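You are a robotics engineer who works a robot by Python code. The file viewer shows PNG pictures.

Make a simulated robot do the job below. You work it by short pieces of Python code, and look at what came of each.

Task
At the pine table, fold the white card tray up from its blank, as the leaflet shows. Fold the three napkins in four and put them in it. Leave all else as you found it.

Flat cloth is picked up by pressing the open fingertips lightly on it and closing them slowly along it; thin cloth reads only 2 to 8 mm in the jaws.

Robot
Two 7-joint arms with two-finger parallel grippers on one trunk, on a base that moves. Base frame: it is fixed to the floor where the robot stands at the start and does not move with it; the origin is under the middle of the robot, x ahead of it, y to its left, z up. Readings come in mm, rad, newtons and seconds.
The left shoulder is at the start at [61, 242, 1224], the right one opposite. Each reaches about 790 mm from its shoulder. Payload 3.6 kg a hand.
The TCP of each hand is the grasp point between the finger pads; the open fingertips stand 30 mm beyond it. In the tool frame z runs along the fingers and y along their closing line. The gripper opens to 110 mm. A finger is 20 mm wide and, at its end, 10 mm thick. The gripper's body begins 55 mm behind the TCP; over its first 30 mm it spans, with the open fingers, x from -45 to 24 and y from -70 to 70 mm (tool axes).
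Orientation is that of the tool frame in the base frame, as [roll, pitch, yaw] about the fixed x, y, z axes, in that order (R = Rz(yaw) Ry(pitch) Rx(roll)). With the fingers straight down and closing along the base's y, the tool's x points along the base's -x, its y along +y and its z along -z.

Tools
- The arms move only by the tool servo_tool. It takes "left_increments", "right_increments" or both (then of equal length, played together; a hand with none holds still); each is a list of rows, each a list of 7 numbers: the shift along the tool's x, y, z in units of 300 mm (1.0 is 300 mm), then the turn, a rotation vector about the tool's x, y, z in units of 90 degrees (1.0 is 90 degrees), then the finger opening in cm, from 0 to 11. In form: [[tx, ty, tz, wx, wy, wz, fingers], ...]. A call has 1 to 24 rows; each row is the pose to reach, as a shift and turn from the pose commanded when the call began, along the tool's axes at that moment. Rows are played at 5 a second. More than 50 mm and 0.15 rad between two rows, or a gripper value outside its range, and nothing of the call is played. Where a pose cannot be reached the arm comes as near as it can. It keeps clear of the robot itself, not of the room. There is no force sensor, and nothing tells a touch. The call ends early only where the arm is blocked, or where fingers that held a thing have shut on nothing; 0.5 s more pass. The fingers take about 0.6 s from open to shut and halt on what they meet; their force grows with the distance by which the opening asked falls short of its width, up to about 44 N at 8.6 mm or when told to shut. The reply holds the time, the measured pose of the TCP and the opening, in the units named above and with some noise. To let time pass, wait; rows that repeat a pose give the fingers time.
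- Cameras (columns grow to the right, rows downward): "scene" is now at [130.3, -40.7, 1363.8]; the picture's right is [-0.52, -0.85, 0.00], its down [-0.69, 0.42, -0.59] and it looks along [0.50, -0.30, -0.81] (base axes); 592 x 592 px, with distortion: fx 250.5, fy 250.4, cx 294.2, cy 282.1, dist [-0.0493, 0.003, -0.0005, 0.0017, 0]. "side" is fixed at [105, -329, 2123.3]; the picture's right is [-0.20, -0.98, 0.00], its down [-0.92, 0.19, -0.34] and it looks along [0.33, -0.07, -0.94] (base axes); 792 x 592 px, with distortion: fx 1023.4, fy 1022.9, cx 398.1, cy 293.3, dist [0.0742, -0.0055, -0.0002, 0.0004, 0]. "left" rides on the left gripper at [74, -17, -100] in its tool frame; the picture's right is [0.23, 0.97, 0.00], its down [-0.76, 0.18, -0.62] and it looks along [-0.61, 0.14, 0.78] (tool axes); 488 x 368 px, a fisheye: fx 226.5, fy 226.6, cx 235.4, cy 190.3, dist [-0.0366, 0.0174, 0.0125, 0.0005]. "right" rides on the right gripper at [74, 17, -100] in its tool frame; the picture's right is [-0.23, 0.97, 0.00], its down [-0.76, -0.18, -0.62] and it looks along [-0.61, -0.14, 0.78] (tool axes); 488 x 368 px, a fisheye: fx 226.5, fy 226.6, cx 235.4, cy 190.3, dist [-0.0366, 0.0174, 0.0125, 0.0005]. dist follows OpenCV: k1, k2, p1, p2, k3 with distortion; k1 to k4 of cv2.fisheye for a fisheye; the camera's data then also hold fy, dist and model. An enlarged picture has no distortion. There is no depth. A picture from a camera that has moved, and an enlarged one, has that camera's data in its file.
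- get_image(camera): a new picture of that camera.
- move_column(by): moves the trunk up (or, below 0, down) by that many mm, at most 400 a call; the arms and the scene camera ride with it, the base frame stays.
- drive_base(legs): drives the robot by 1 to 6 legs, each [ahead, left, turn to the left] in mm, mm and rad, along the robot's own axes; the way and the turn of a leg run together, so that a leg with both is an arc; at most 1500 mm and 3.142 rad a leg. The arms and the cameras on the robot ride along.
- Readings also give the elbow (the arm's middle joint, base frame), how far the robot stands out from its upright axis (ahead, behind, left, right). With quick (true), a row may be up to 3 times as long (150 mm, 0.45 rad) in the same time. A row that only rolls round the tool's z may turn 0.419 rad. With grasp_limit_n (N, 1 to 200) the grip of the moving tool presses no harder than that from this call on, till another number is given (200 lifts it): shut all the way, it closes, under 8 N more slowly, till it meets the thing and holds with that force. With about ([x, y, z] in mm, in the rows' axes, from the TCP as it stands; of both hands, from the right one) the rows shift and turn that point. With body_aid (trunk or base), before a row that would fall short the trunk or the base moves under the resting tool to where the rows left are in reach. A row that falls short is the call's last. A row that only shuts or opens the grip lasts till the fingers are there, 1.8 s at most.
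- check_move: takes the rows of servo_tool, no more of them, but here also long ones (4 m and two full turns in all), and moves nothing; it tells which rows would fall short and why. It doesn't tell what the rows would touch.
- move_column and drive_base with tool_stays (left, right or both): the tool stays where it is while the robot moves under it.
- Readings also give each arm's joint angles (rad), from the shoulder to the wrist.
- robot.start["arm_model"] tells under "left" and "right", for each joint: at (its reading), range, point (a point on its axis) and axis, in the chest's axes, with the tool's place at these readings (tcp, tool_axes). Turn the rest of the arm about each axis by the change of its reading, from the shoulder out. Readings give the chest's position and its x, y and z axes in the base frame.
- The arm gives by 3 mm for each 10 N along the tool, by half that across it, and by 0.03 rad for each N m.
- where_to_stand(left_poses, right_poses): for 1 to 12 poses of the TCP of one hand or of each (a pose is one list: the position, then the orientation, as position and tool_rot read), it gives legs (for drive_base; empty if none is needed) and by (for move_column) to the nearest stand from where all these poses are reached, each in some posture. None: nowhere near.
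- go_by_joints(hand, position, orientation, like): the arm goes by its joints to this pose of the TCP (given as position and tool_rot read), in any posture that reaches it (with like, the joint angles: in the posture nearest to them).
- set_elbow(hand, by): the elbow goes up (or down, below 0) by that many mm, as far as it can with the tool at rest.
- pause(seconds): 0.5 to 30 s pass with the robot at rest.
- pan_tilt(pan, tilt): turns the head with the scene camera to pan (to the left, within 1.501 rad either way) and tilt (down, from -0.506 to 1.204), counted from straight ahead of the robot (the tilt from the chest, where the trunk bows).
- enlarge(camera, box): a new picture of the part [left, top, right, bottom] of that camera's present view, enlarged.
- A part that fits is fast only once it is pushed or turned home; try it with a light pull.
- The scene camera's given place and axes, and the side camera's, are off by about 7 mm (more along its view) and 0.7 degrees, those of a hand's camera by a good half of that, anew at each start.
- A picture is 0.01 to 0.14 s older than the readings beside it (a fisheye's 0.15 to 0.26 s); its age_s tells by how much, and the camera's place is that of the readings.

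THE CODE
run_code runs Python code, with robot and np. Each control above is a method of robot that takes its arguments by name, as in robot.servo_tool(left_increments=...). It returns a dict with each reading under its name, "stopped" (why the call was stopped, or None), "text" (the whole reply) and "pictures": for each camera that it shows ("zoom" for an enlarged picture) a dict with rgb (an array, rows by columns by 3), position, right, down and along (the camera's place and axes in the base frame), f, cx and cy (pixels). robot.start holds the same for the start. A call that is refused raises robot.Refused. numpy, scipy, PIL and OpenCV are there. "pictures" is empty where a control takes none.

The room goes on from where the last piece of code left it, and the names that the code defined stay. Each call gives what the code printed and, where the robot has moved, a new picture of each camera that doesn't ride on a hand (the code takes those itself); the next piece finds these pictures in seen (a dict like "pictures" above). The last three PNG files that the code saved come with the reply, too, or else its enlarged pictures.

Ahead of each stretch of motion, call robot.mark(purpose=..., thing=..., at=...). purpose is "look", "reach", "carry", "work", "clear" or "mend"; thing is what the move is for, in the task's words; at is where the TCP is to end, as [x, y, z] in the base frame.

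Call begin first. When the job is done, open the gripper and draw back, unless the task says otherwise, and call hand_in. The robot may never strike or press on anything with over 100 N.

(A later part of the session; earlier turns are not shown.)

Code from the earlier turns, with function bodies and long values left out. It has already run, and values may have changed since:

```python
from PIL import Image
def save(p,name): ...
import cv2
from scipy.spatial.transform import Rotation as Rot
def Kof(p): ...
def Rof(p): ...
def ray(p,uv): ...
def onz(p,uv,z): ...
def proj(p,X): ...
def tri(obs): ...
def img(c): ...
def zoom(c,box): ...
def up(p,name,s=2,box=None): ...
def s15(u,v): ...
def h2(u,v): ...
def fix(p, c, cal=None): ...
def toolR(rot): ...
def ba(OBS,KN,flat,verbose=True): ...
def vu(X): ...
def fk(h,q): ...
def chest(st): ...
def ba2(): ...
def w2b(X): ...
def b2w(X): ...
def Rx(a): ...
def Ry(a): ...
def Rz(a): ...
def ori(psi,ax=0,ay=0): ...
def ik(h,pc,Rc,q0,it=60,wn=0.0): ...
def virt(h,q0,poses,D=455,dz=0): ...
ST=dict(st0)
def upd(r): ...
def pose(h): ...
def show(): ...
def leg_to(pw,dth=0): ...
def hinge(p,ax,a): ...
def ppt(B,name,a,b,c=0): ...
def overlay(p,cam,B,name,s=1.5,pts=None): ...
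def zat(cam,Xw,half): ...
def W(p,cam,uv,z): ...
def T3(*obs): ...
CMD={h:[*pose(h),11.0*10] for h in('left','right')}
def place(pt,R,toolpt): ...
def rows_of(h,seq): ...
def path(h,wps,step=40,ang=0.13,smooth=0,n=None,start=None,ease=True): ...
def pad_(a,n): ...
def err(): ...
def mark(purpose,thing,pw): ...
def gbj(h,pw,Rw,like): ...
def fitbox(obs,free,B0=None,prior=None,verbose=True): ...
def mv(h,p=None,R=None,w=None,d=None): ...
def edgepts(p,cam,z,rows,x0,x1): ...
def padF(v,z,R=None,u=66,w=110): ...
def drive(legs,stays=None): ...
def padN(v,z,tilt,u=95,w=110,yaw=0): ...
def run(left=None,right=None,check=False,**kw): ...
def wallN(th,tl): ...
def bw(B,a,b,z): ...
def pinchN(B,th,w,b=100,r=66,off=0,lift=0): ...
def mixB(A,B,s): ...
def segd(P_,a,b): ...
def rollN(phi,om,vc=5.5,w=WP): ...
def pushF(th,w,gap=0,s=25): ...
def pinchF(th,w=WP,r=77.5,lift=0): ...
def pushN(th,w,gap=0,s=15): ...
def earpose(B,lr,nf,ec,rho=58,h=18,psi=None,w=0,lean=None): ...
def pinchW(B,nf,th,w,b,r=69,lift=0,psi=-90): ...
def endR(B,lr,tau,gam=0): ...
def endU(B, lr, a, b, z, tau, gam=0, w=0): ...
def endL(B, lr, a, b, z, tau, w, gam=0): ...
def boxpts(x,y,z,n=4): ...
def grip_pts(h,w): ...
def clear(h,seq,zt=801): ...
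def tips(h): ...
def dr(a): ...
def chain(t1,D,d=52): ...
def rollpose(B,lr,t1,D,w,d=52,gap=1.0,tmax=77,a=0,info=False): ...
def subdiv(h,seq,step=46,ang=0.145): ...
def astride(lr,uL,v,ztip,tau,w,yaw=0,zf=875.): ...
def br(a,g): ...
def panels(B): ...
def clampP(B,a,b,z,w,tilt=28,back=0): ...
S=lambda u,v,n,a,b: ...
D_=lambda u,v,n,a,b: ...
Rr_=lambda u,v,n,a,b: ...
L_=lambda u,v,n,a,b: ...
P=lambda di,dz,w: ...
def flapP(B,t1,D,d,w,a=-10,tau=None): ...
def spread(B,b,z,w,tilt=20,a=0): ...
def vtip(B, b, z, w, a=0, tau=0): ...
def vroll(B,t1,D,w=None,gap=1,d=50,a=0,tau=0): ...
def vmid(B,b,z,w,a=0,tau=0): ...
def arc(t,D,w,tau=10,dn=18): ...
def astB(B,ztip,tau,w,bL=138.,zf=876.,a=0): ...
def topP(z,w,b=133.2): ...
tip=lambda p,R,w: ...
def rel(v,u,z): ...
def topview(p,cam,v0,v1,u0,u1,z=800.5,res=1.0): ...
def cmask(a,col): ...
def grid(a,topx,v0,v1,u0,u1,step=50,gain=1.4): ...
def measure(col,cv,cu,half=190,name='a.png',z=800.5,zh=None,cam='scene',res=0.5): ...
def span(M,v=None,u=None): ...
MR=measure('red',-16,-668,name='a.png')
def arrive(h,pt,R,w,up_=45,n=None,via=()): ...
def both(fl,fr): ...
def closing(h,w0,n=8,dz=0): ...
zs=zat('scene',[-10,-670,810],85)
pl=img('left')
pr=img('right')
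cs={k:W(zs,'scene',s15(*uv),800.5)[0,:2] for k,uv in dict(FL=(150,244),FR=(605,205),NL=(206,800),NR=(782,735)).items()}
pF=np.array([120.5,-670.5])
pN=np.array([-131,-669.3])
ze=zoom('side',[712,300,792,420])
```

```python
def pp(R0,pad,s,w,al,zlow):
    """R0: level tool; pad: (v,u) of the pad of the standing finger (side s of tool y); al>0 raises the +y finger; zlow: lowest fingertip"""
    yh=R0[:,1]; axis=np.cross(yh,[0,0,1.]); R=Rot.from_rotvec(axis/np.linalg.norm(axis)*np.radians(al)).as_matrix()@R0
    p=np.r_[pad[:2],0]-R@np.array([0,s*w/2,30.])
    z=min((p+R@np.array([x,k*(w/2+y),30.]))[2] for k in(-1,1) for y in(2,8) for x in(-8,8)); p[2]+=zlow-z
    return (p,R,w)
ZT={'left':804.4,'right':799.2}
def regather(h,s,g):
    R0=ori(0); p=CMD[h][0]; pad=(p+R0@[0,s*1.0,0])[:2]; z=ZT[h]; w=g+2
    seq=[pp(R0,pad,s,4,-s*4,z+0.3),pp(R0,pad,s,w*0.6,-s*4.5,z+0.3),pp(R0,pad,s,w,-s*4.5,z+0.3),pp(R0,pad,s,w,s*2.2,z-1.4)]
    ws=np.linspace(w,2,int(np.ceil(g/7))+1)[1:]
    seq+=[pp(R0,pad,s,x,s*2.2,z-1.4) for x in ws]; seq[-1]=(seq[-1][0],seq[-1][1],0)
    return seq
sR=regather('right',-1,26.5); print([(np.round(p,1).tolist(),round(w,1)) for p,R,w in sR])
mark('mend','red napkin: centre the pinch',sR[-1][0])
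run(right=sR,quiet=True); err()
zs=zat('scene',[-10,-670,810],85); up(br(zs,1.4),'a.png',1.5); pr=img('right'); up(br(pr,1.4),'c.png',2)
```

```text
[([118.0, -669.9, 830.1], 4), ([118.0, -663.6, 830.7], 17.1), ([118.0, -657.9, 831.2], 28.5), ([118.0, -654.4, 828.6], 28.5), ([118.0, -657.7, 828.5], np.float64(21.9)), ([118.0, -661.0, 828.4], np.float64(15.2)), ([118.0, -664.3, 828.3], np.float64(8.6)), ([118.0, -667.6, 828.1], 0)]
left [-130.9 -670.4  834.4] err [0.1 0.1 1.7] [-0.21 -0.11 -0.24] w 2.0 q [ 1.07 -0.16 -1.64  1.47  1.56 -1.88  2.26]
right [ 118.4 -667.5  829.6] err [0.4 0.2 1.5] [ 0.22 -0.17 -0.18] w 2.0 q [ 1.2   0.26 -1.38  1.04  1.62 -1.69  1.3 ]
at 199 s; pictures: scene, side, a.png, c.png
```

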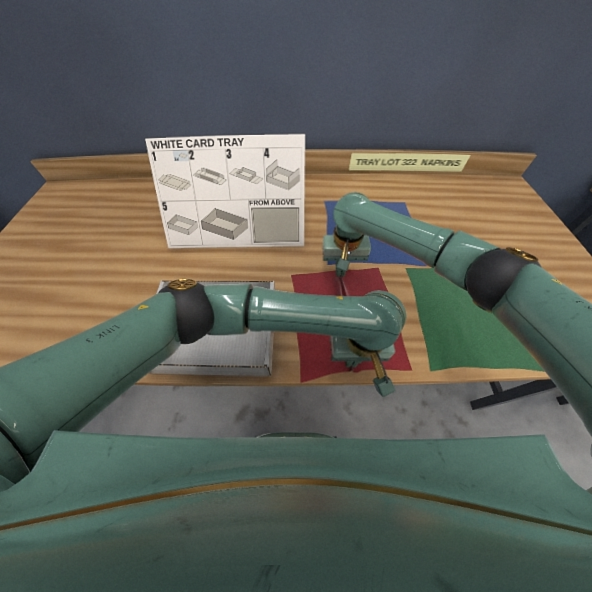

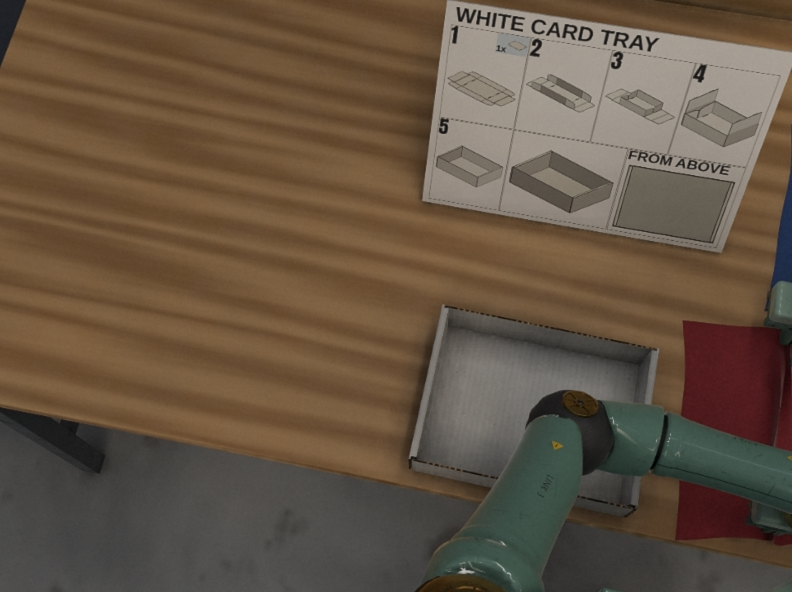

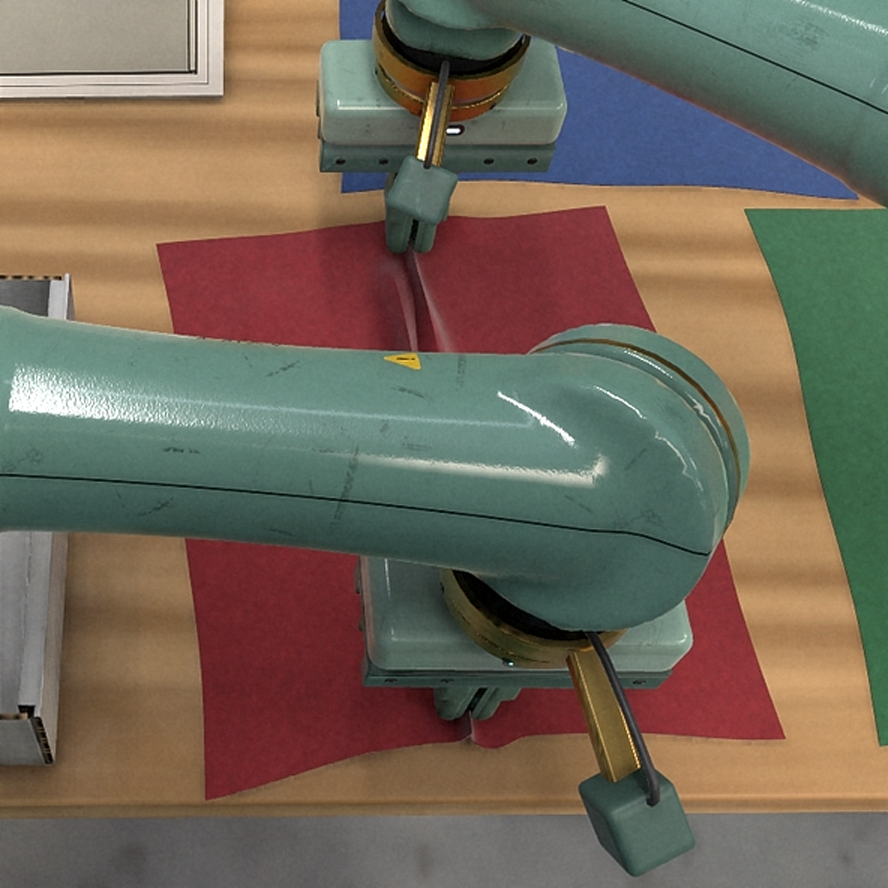

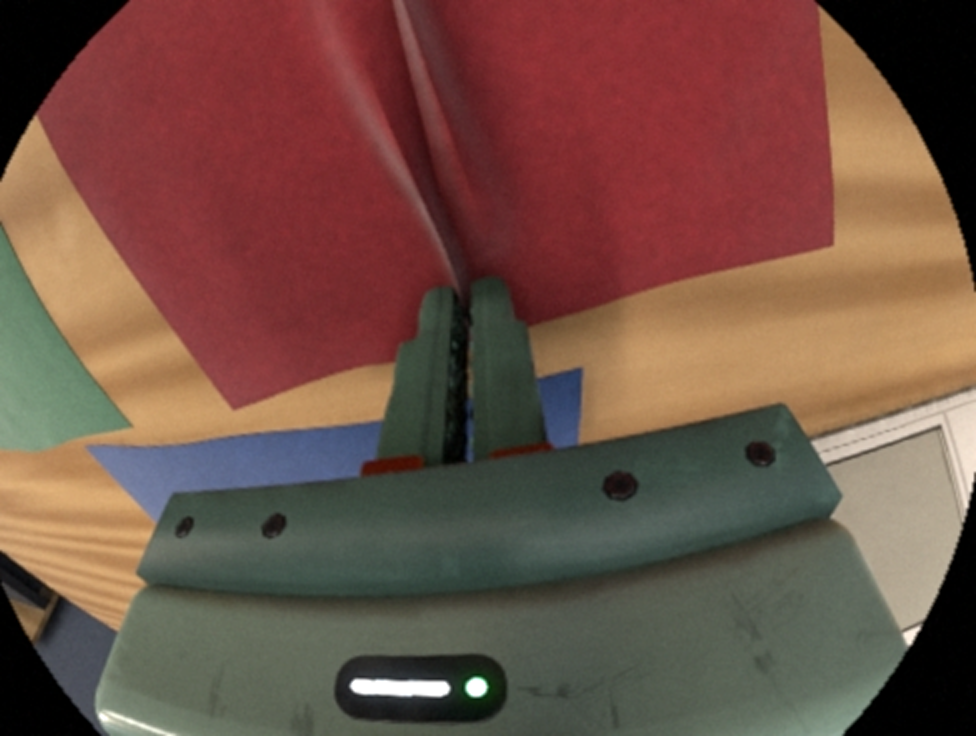

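```python
R0=ori(0); pad=np.array([118.,-668.6]); z=ZT['right']
seq=[(pp(R0,pad,-1,2,0,z+5)[0],R0,0),pp(R0,pad,-1,12,0,z+5.5),pp(R0,pad,-1,30,0,z+5.5)]
run(right=seq,quiet=True); err()
zs=zat('scene',[-10,-670,810],85); up(br(zs,1.4),'a.png',1.5); pr=img('right'); up(br(pr,1.4),'c.png',2)
ze=zoom('side',[712,300,792,420]); up(br(ze,2.2),'b.png',1.3)
```

```text
left [-130.9 -670.5  834.4] err [0.1 0.  1.7] [-0.21  0.   -0.24] w 2.0 q [ 1.07 -0.16 -1.64  1.47  1.56 -1.88  2.26]
right [ 118.  -652.7  835.3] err [0.  0.9 0.6] [-0.03 -0.23 -0.18] w 30.0 q [ 1.2   0.25 -1.36  1.05  1.63 -1.69  1.31]
at 200 s; pictures: scene, side, a.png, c.png, b.png
```

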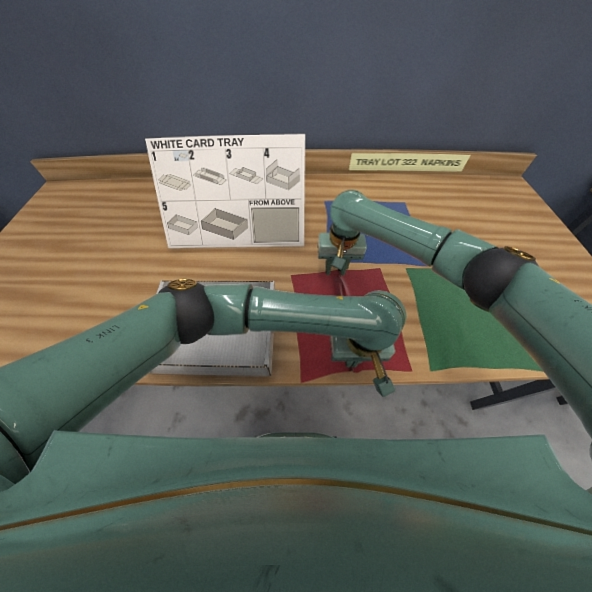

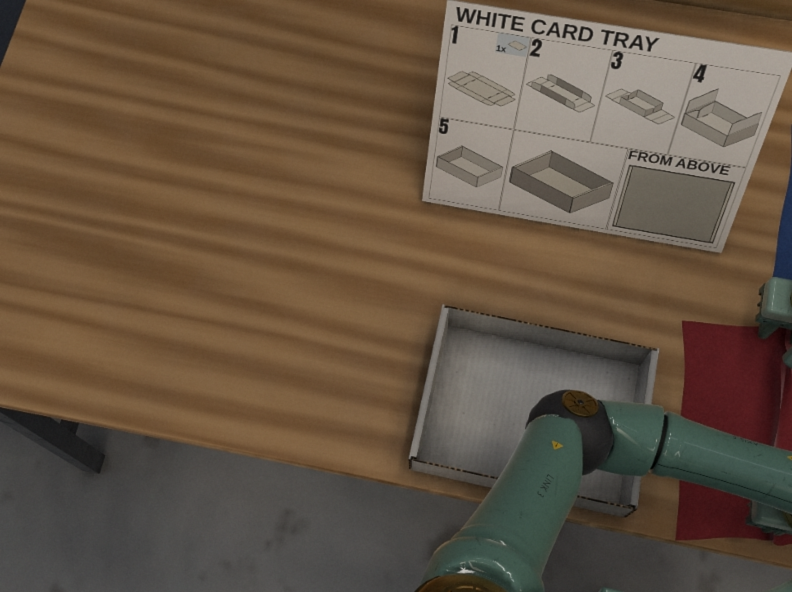

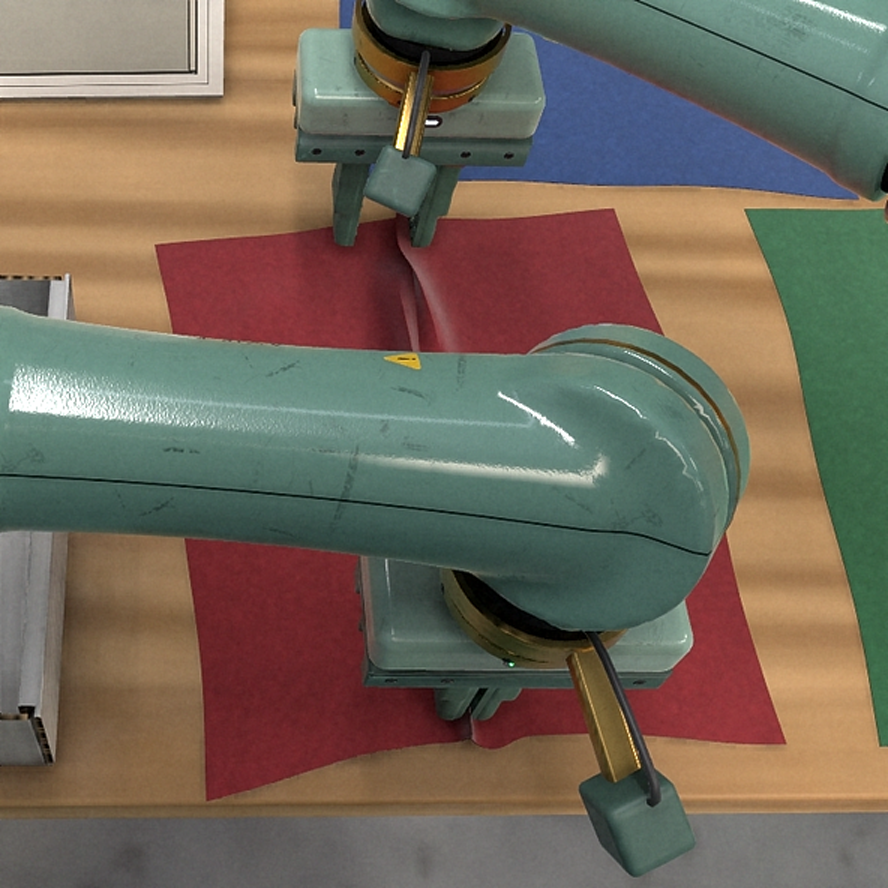

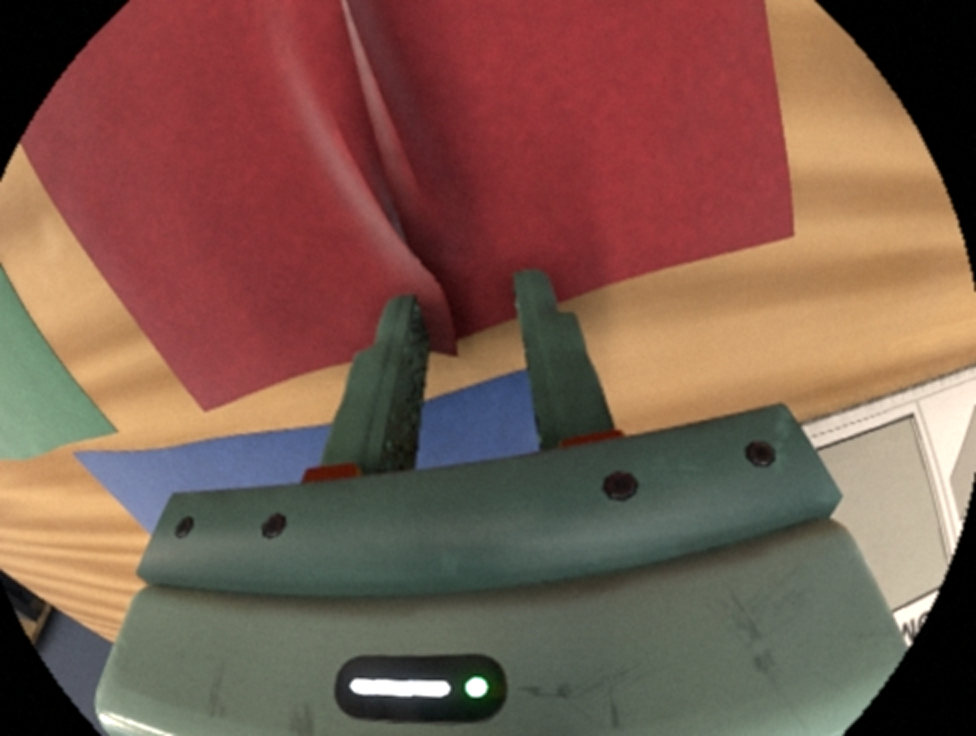

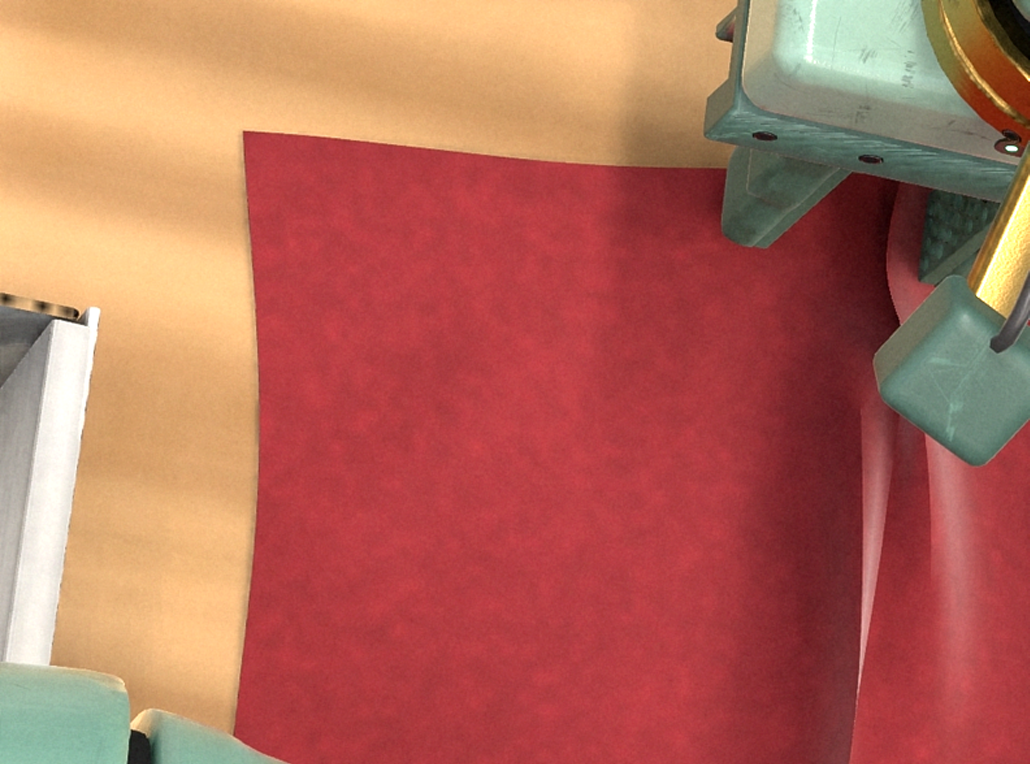

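```python
ze=zoom('right',[160,60,280,200]); up(br(ze,1.8),'a.png',2)
ze=zoom('scene',[322,255,362,300]); up(br(ze,2.0),'b.png',1.4)
ze=zoom('scene',[330,350,375,385]); up(br(ze,2.0),'c.png',1.4)
cs={k:W(zs,'scene',s15(*uv),800.5)[0,:2] for k,uv in dict(FL=(155,245),FR=(614,209),NL=(207,800),NR=(786,743)).items()}; print(cs)
print(T3((pr,'right',h2(457,355)),(zs,'scene',s15(396,215))))
```

```text
{'FL': array([ 116.587, -531.139]), 'FR': array([ 140.888, -788.084]), 'NL': array([-173.47 , -555.255]), 'NR': array([-150.424, -804.54 ])}
(array([ 139.3, -664.4,  797.9]), [1.8, 1.8])
at 200 s; pictures: a.png, b.png, c.png
```

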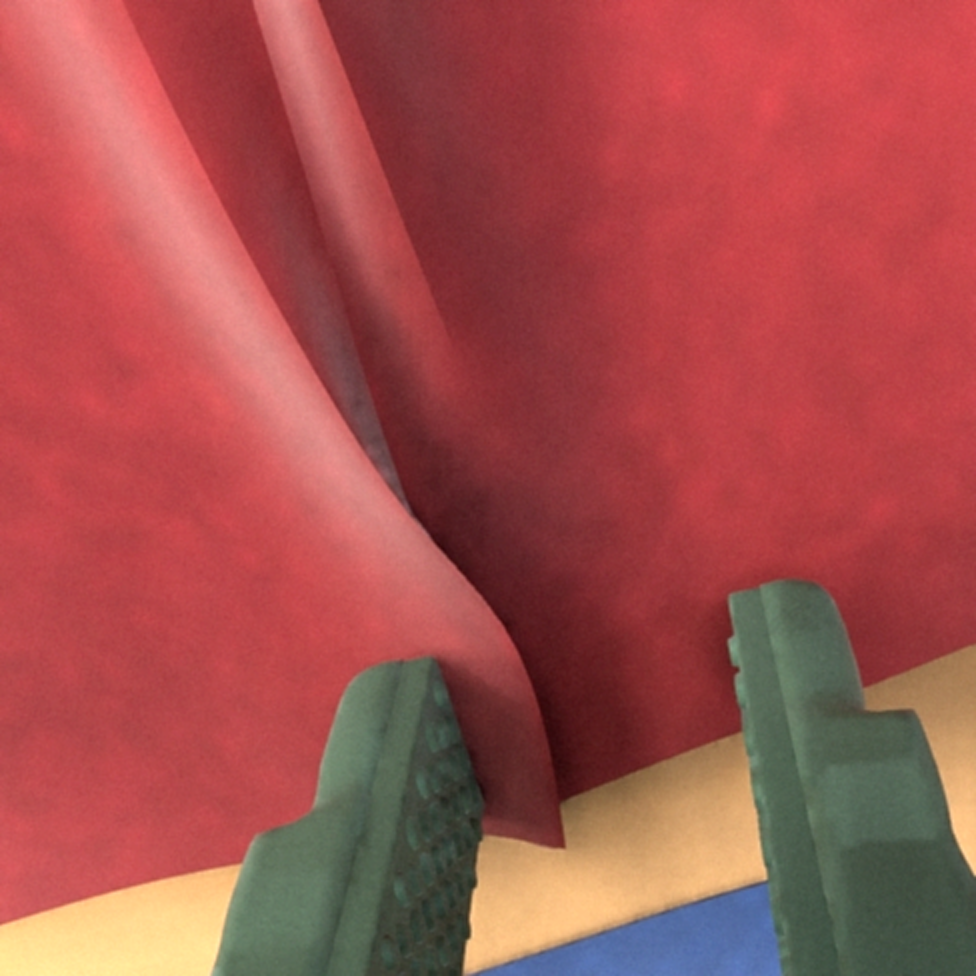

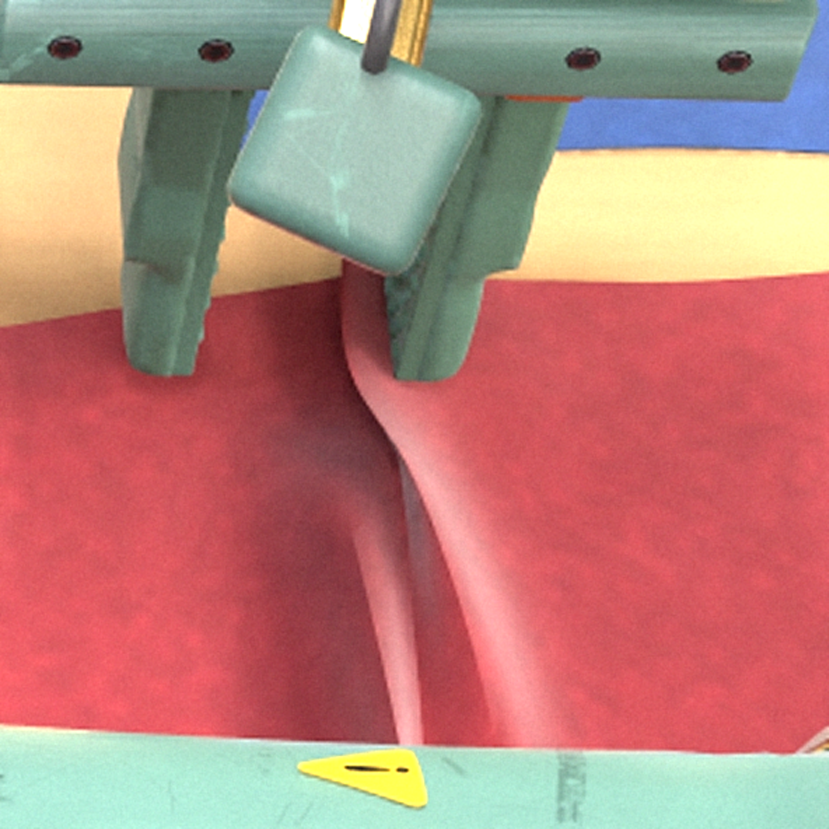

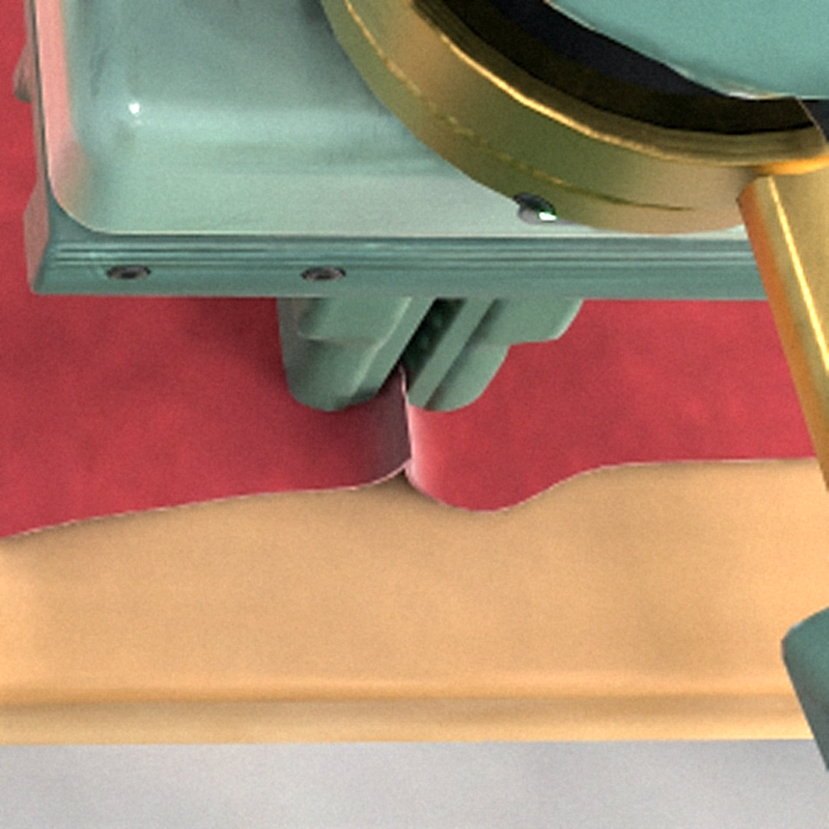

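```python
seq=[pp(R0,pad,-1,25,-2.0,z+1),pp(R0,pad,-1,25,-2.0,z-1.0),pp(R0,pad,-1,20,-2.0,z-1.0),pp(R0,pad,-1,14,-2.0,z-1.0)]
run(right=seq,quiet=True); err()
zs=zat('scene',[-10,-670,810],85); up(br(zs,1.4),'a.png',1.5)
ze=zoom('scene',[322,255,362,300]); up(br(ze,2.0),'b.png',1.4)
```

```text
left [-130.9 -670.5  834.4] err [0.1 0.  1.7] [-0.21 -0.11 -0.24] w 2.0 q [ 1.07 -0.16 -1.64  1.47  1.56 -1.88  2.26]
right [ 118.6 -659.4  829.5] err [0.6 1.2 0.8] [-0.1  -0.17 -0.12] w 14.2 q [ 1.2   0.24 -1.38  1.03  1.62 -1.7   1.31]
at 202 s; pictures: scene, side, a.png, b.png
```

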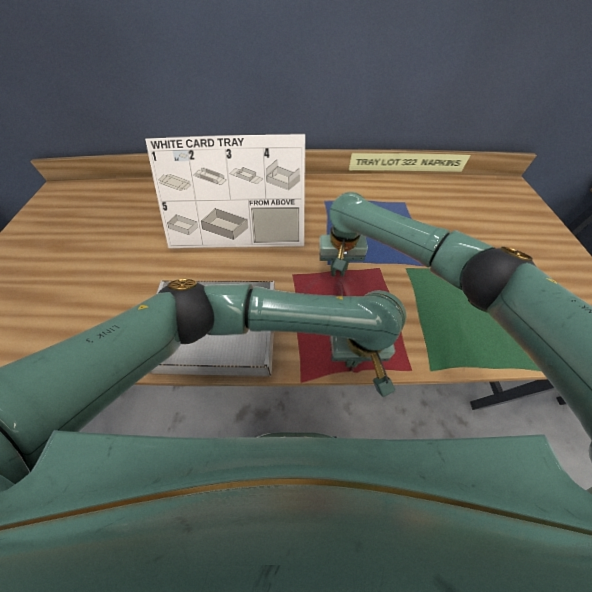

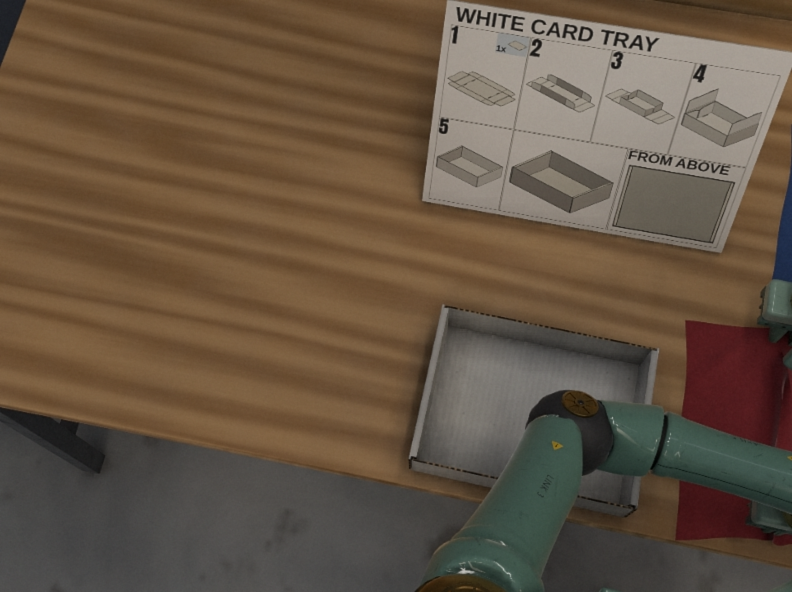

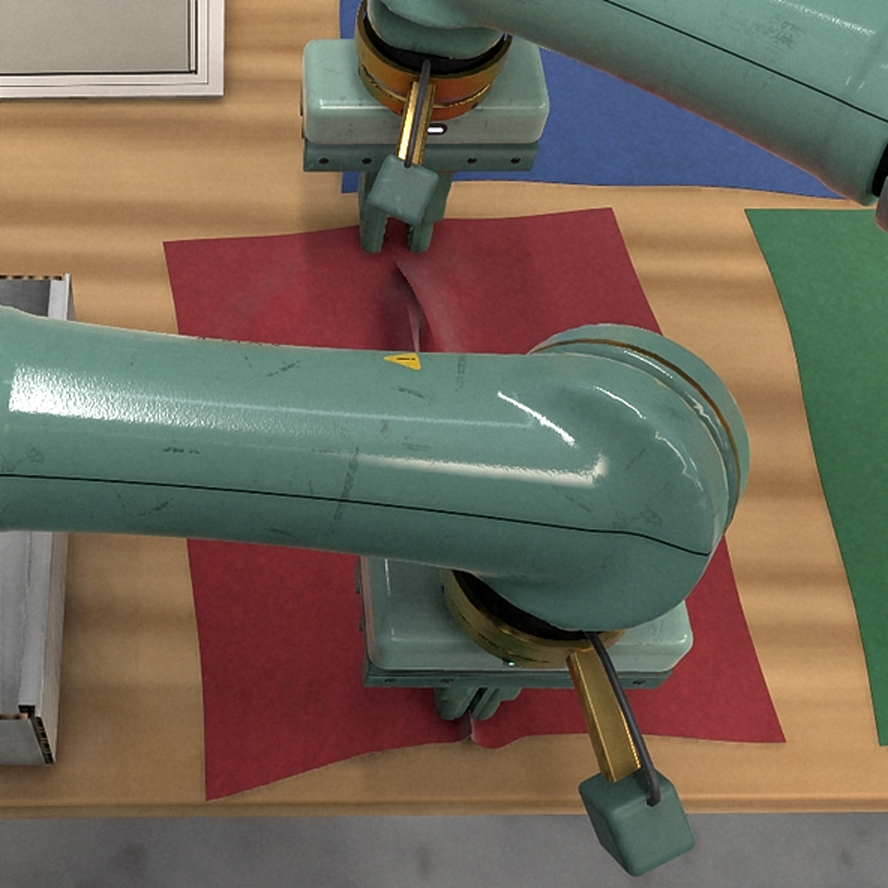

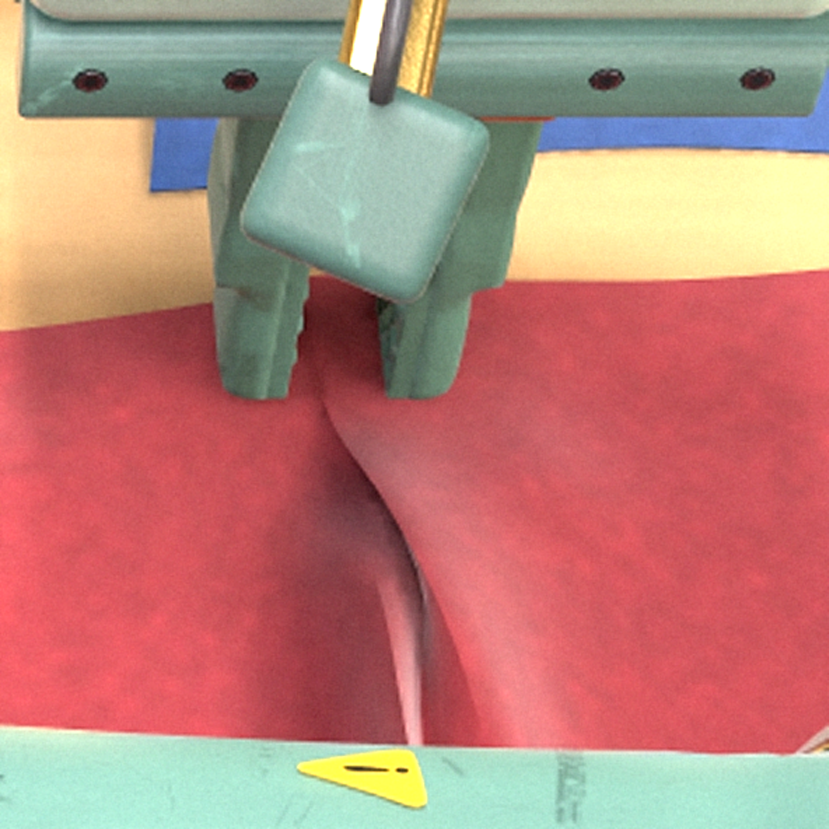

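```python
seq=[pp(R0,pad,-1,9,-1.0,z-1.6),pp(R0,pad,-1,5,-0.5,z-1.6),(pp(R0,pad,-1,3,0,z-1.6)[0],R0,0)]
run(right=seq,quiet=True); err()
zs=zat('scene',[-10,-670,810],85); up(br(zs,1.4),'a.png',1.5)
ze=zoom('scene',[322,255,362,300]); up(br(ze,2.0),'b.png',1.4)
def corners(col,cv,cu,half=190,zh=85,z=800.5):
    p=zat('scene',[cv,cu,z],zh); a,toW,topx=topview(p,'scene',cv-half,cv+half,cu-half,cu+half,z,0.5)
    hsv=cv2.cvtColor(cv2.GaussianBlur(a,(3,3),0),cv2.COLOR_RGB2HSV).astype(int); H,S_=hsv[...,0]*2,hsv[...,1]
    m={'red':((H>325)|(H<8))&(S_>80),'green':(H>105)&(H<152)&(S_>70),'blue':(H>205)&(H<245)&(S_>80)}[col]
    m=cv2.morphologyEx(m.astype(np.uint8),cv2.MORPH_OPEN,np.ones((3,3),np.uint8)); n,l,st,_=cv2.connectedComponentsWithStats(m)
    m=np.isin(l,1+np.nonzero(st[1:,4]>2500)[0]); ys,xs=np.nonzero(m); P=toW(xs,ys)
    return {k:P[np.argmax(P@d)] for k,d in dict(NL=(-1,1),NR=(-1,-1),FL=(1,1),FR=(1,-1)).items()}
cs=corners('red',-10,-670); print(cs)
pF=pose('right')[0][:2]+[2.5,-2]; pN=pose('left')[0][:2]+[0,1.2]
print('far L,R',[round(np.linalg.norm(cs[k]-pF),1) for k in('FL','FR')],'near L,R',[round(np.linalg.norm(cs[k]-pN),1) for k in('NL','NR')])
```

```text
left [-130.9 -670.4  834.4] err [0.1 0.1 1.7] [-0.21 -0.11 -0.24] w 2.0 q [ 1.07 -0.16 -1.64  1.47  1.56 -1.88  2.25]
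right [ 118.4 -665.7  829.7] err [0.4 1.4 2.1] [-0.21 -0.29 -0.18] w 0.0 q [ 1.19  0.27 -1.36  1.05  1.62 -1.67  1.28]
{'NL': array([-172.5, -555. ]), 'NR': array([-149.5, -803.5]), 'FL': array([ 117. , -533.5]), 'FR': array([ 140.5, -787. ])}
far L,R [np.float64(134.3), np.float64(120.9)] near L,R [np.float64(121.5), np.float64(135.6)]
at 203 s; pictures: scene, side, a.png, b.png
```

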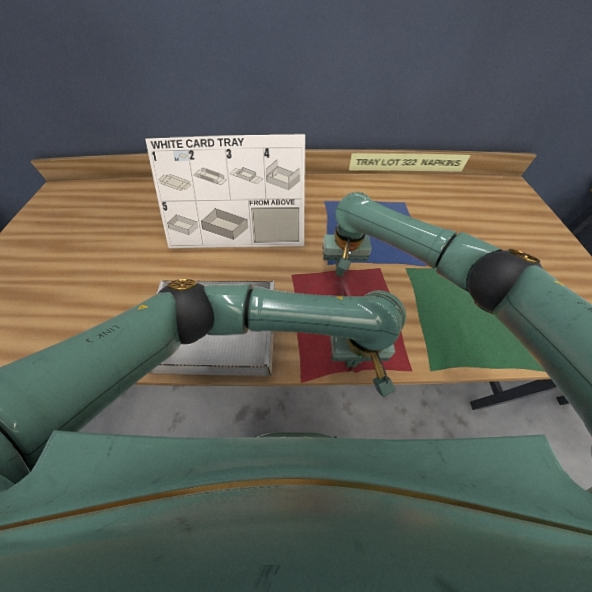

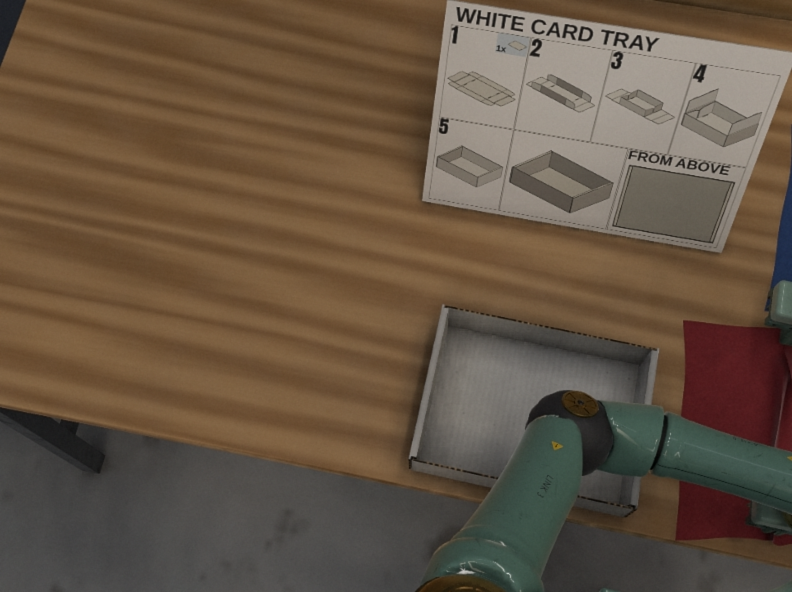

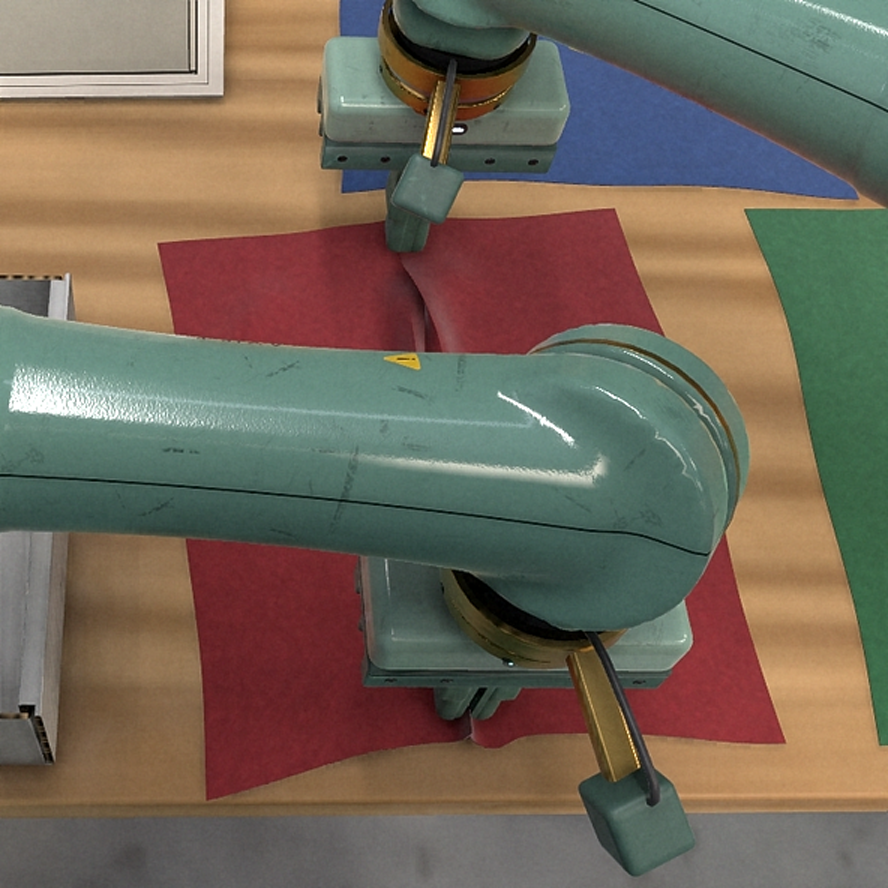

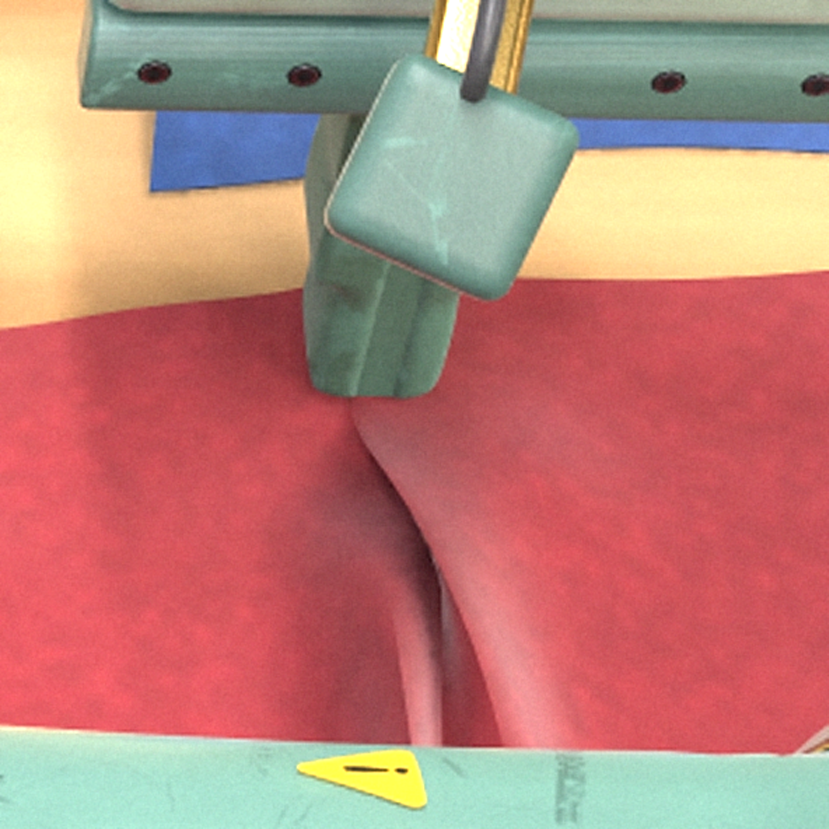

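```python
def lev(v,u,z,w): return tip([v,u,z],R0,w)
def sides():
    cs=corners('red',-10,-670); print({k:v.tolist() for k,v in cs.items()}); return cs
uc=-658.3
seq=[lev(117,-666,z+5,0),lev(113,-661,z+6,30),lev(110,uc,z+5,58),lev(110,uc,z+1,58),lev(110,uc,z-1.2,58)]
run(right=seq,quiet=True); err(); c0_=sides()
seq=[lev(110,uc,z-1.2,w) for w in(54.5,51,47.5,44)]
run(right=seq,quiet=True,grasp_limit_n=6); err(); c1_=sides(); print('moved',{k:(c1_[k]-c0_[k]).tolist() for k in c0_},ST['t'])
ze=zoom('scene',[315,250,370,305]); up(br(ze,2.0),'b.png',1.4)
```

```text
left [-130.9 -670.5  834.4] err [0.1 0.  1.7] [-0.21 -0.11 -0.24] w 2.0 q [ 1.07 -0.16 -1.64  1.47  1.56 -1.88  2.26]
right [ 110.  -657.7  829.3] err [-0.   0.6  1.3] [-0.32 -0.29 -0.18] w 58.1 q [ 1.18  0.27 -1.36  1.1   1.62 -1.68  1.32]
{'NL': [-173.0, -555.5], 'NR': [-151.0, -803.0], 'FL': [117.0, -533.5], 'FR': [139.0, -789.0]}
left [-130.9 -670.5  834.4] err [0.1 0.  1.7] [-0.21  0.   -0.24] w 2.0 q [ 1.07 -0.16 -1.64  1.47  1.56 -1.88  2.26]
right [ 110.1 -657.8  829.2] err [0.1 0.5 1.2] [-0.38  0.   -0.24] w 42.6 q [ 1.18  0.27 -1.36  1.09  1.62 -1.69  1.32]
{'NL': [-173.0, -555.5], 'NR': [-148.0, -804.0], 'FL': [115.0, -530.5], 'FR': [142.0, -780.5]}
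moved {'NL': [0.0, 0.0], 'NR': [3.0, -1.0], 'FL': [-2.0, 3.0], 'FR': [3.0, 8.5]} 205.7
at 206 s; pictures: scene, side, b.png
```

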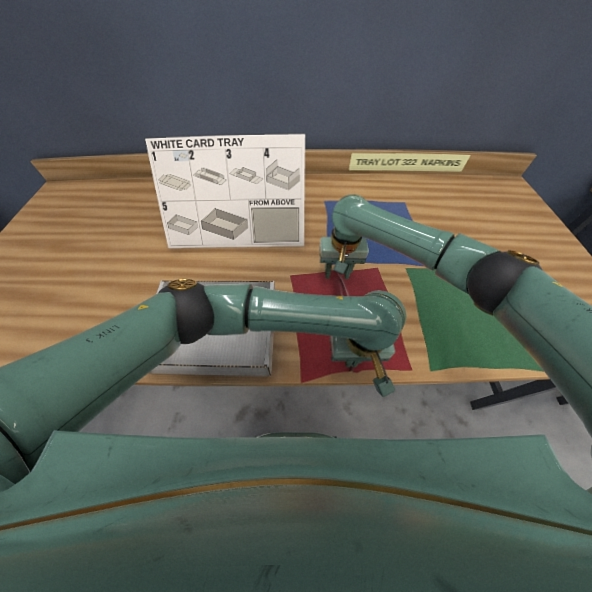

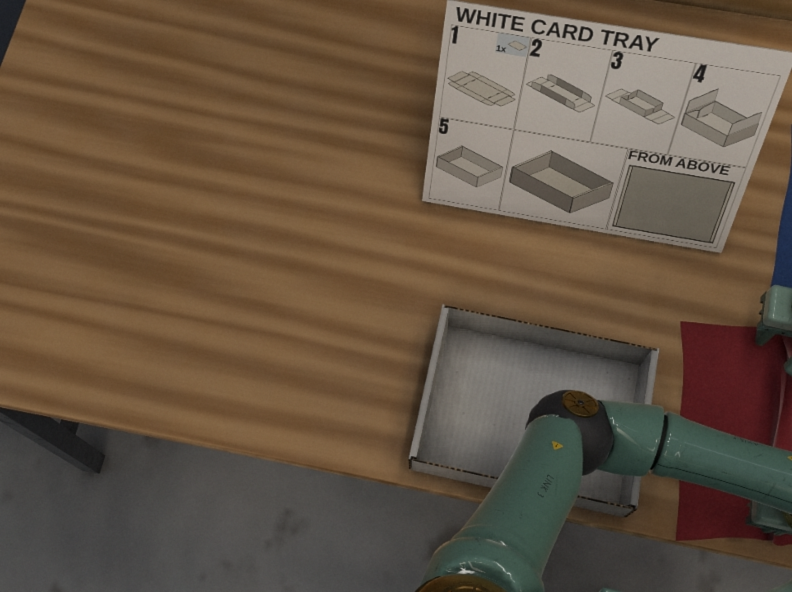

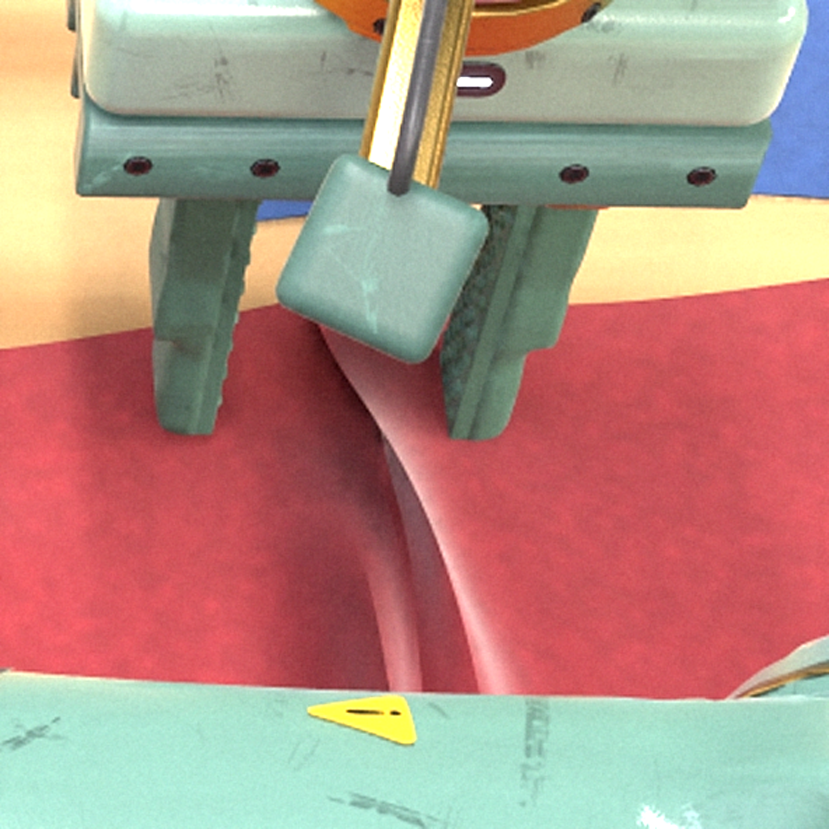

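```python
import inspect
show(); cs=sides()
M=measure('red',-10,-670,half=190,name='a.png')
pr=img('right'); pl=img('left')
Image.fromarray(np.hstack([cv2.resize(pl['rgb'],None,fx=1.6,fy=1.6,interpolation=cv2.INTER_CUBIC),cv2.resize(pr['rgb'],None,fx=1.6,fy=1.6,interpolation=cv2.INTER_CUBIC)])).save('b.png')
ps=img('scene'); Image.fromarray(cv2.resize(ps['rgb'],None,fx=1.6,fy=1.6,interpolation=cv2.INTER_CUBIC)).save('c.png')
```

```text
left [-130.9 -670.5  834.4] z [-0.    -0.004 -1.   ] y [ 0.004  1.    -0.004] w 2.0 q [ 1.07 -0.16 -1.64  1.47  1.56 -1.88  2.26]
right [ 110.1 -657.8  829.2] z [-0.    -0.007 -1.   ] y [ 0.004  1.    -0.007] w 42.6 q [ 1.18  0.27 -1.36  1.09  1.62 -1.69  1.32]
robot [-438.2 -545.4    0. ] -0.005 t 205.7
{'NL': [-173.0, -555.5], 'NR': [-148.0, -804.0], 'FL': [115.0, -530.5], 'FR': [142.0, -780.5]}
red area 18013 centre [  89.8 -665.8] {'NL': [60.0, -539.5], 'NR': [61.0, -791.5], 'FL': [115.0, -530.5], 'FR': [141.5, -780.5]}
at 206 s; pictures: a.png, b.png, c.png
```

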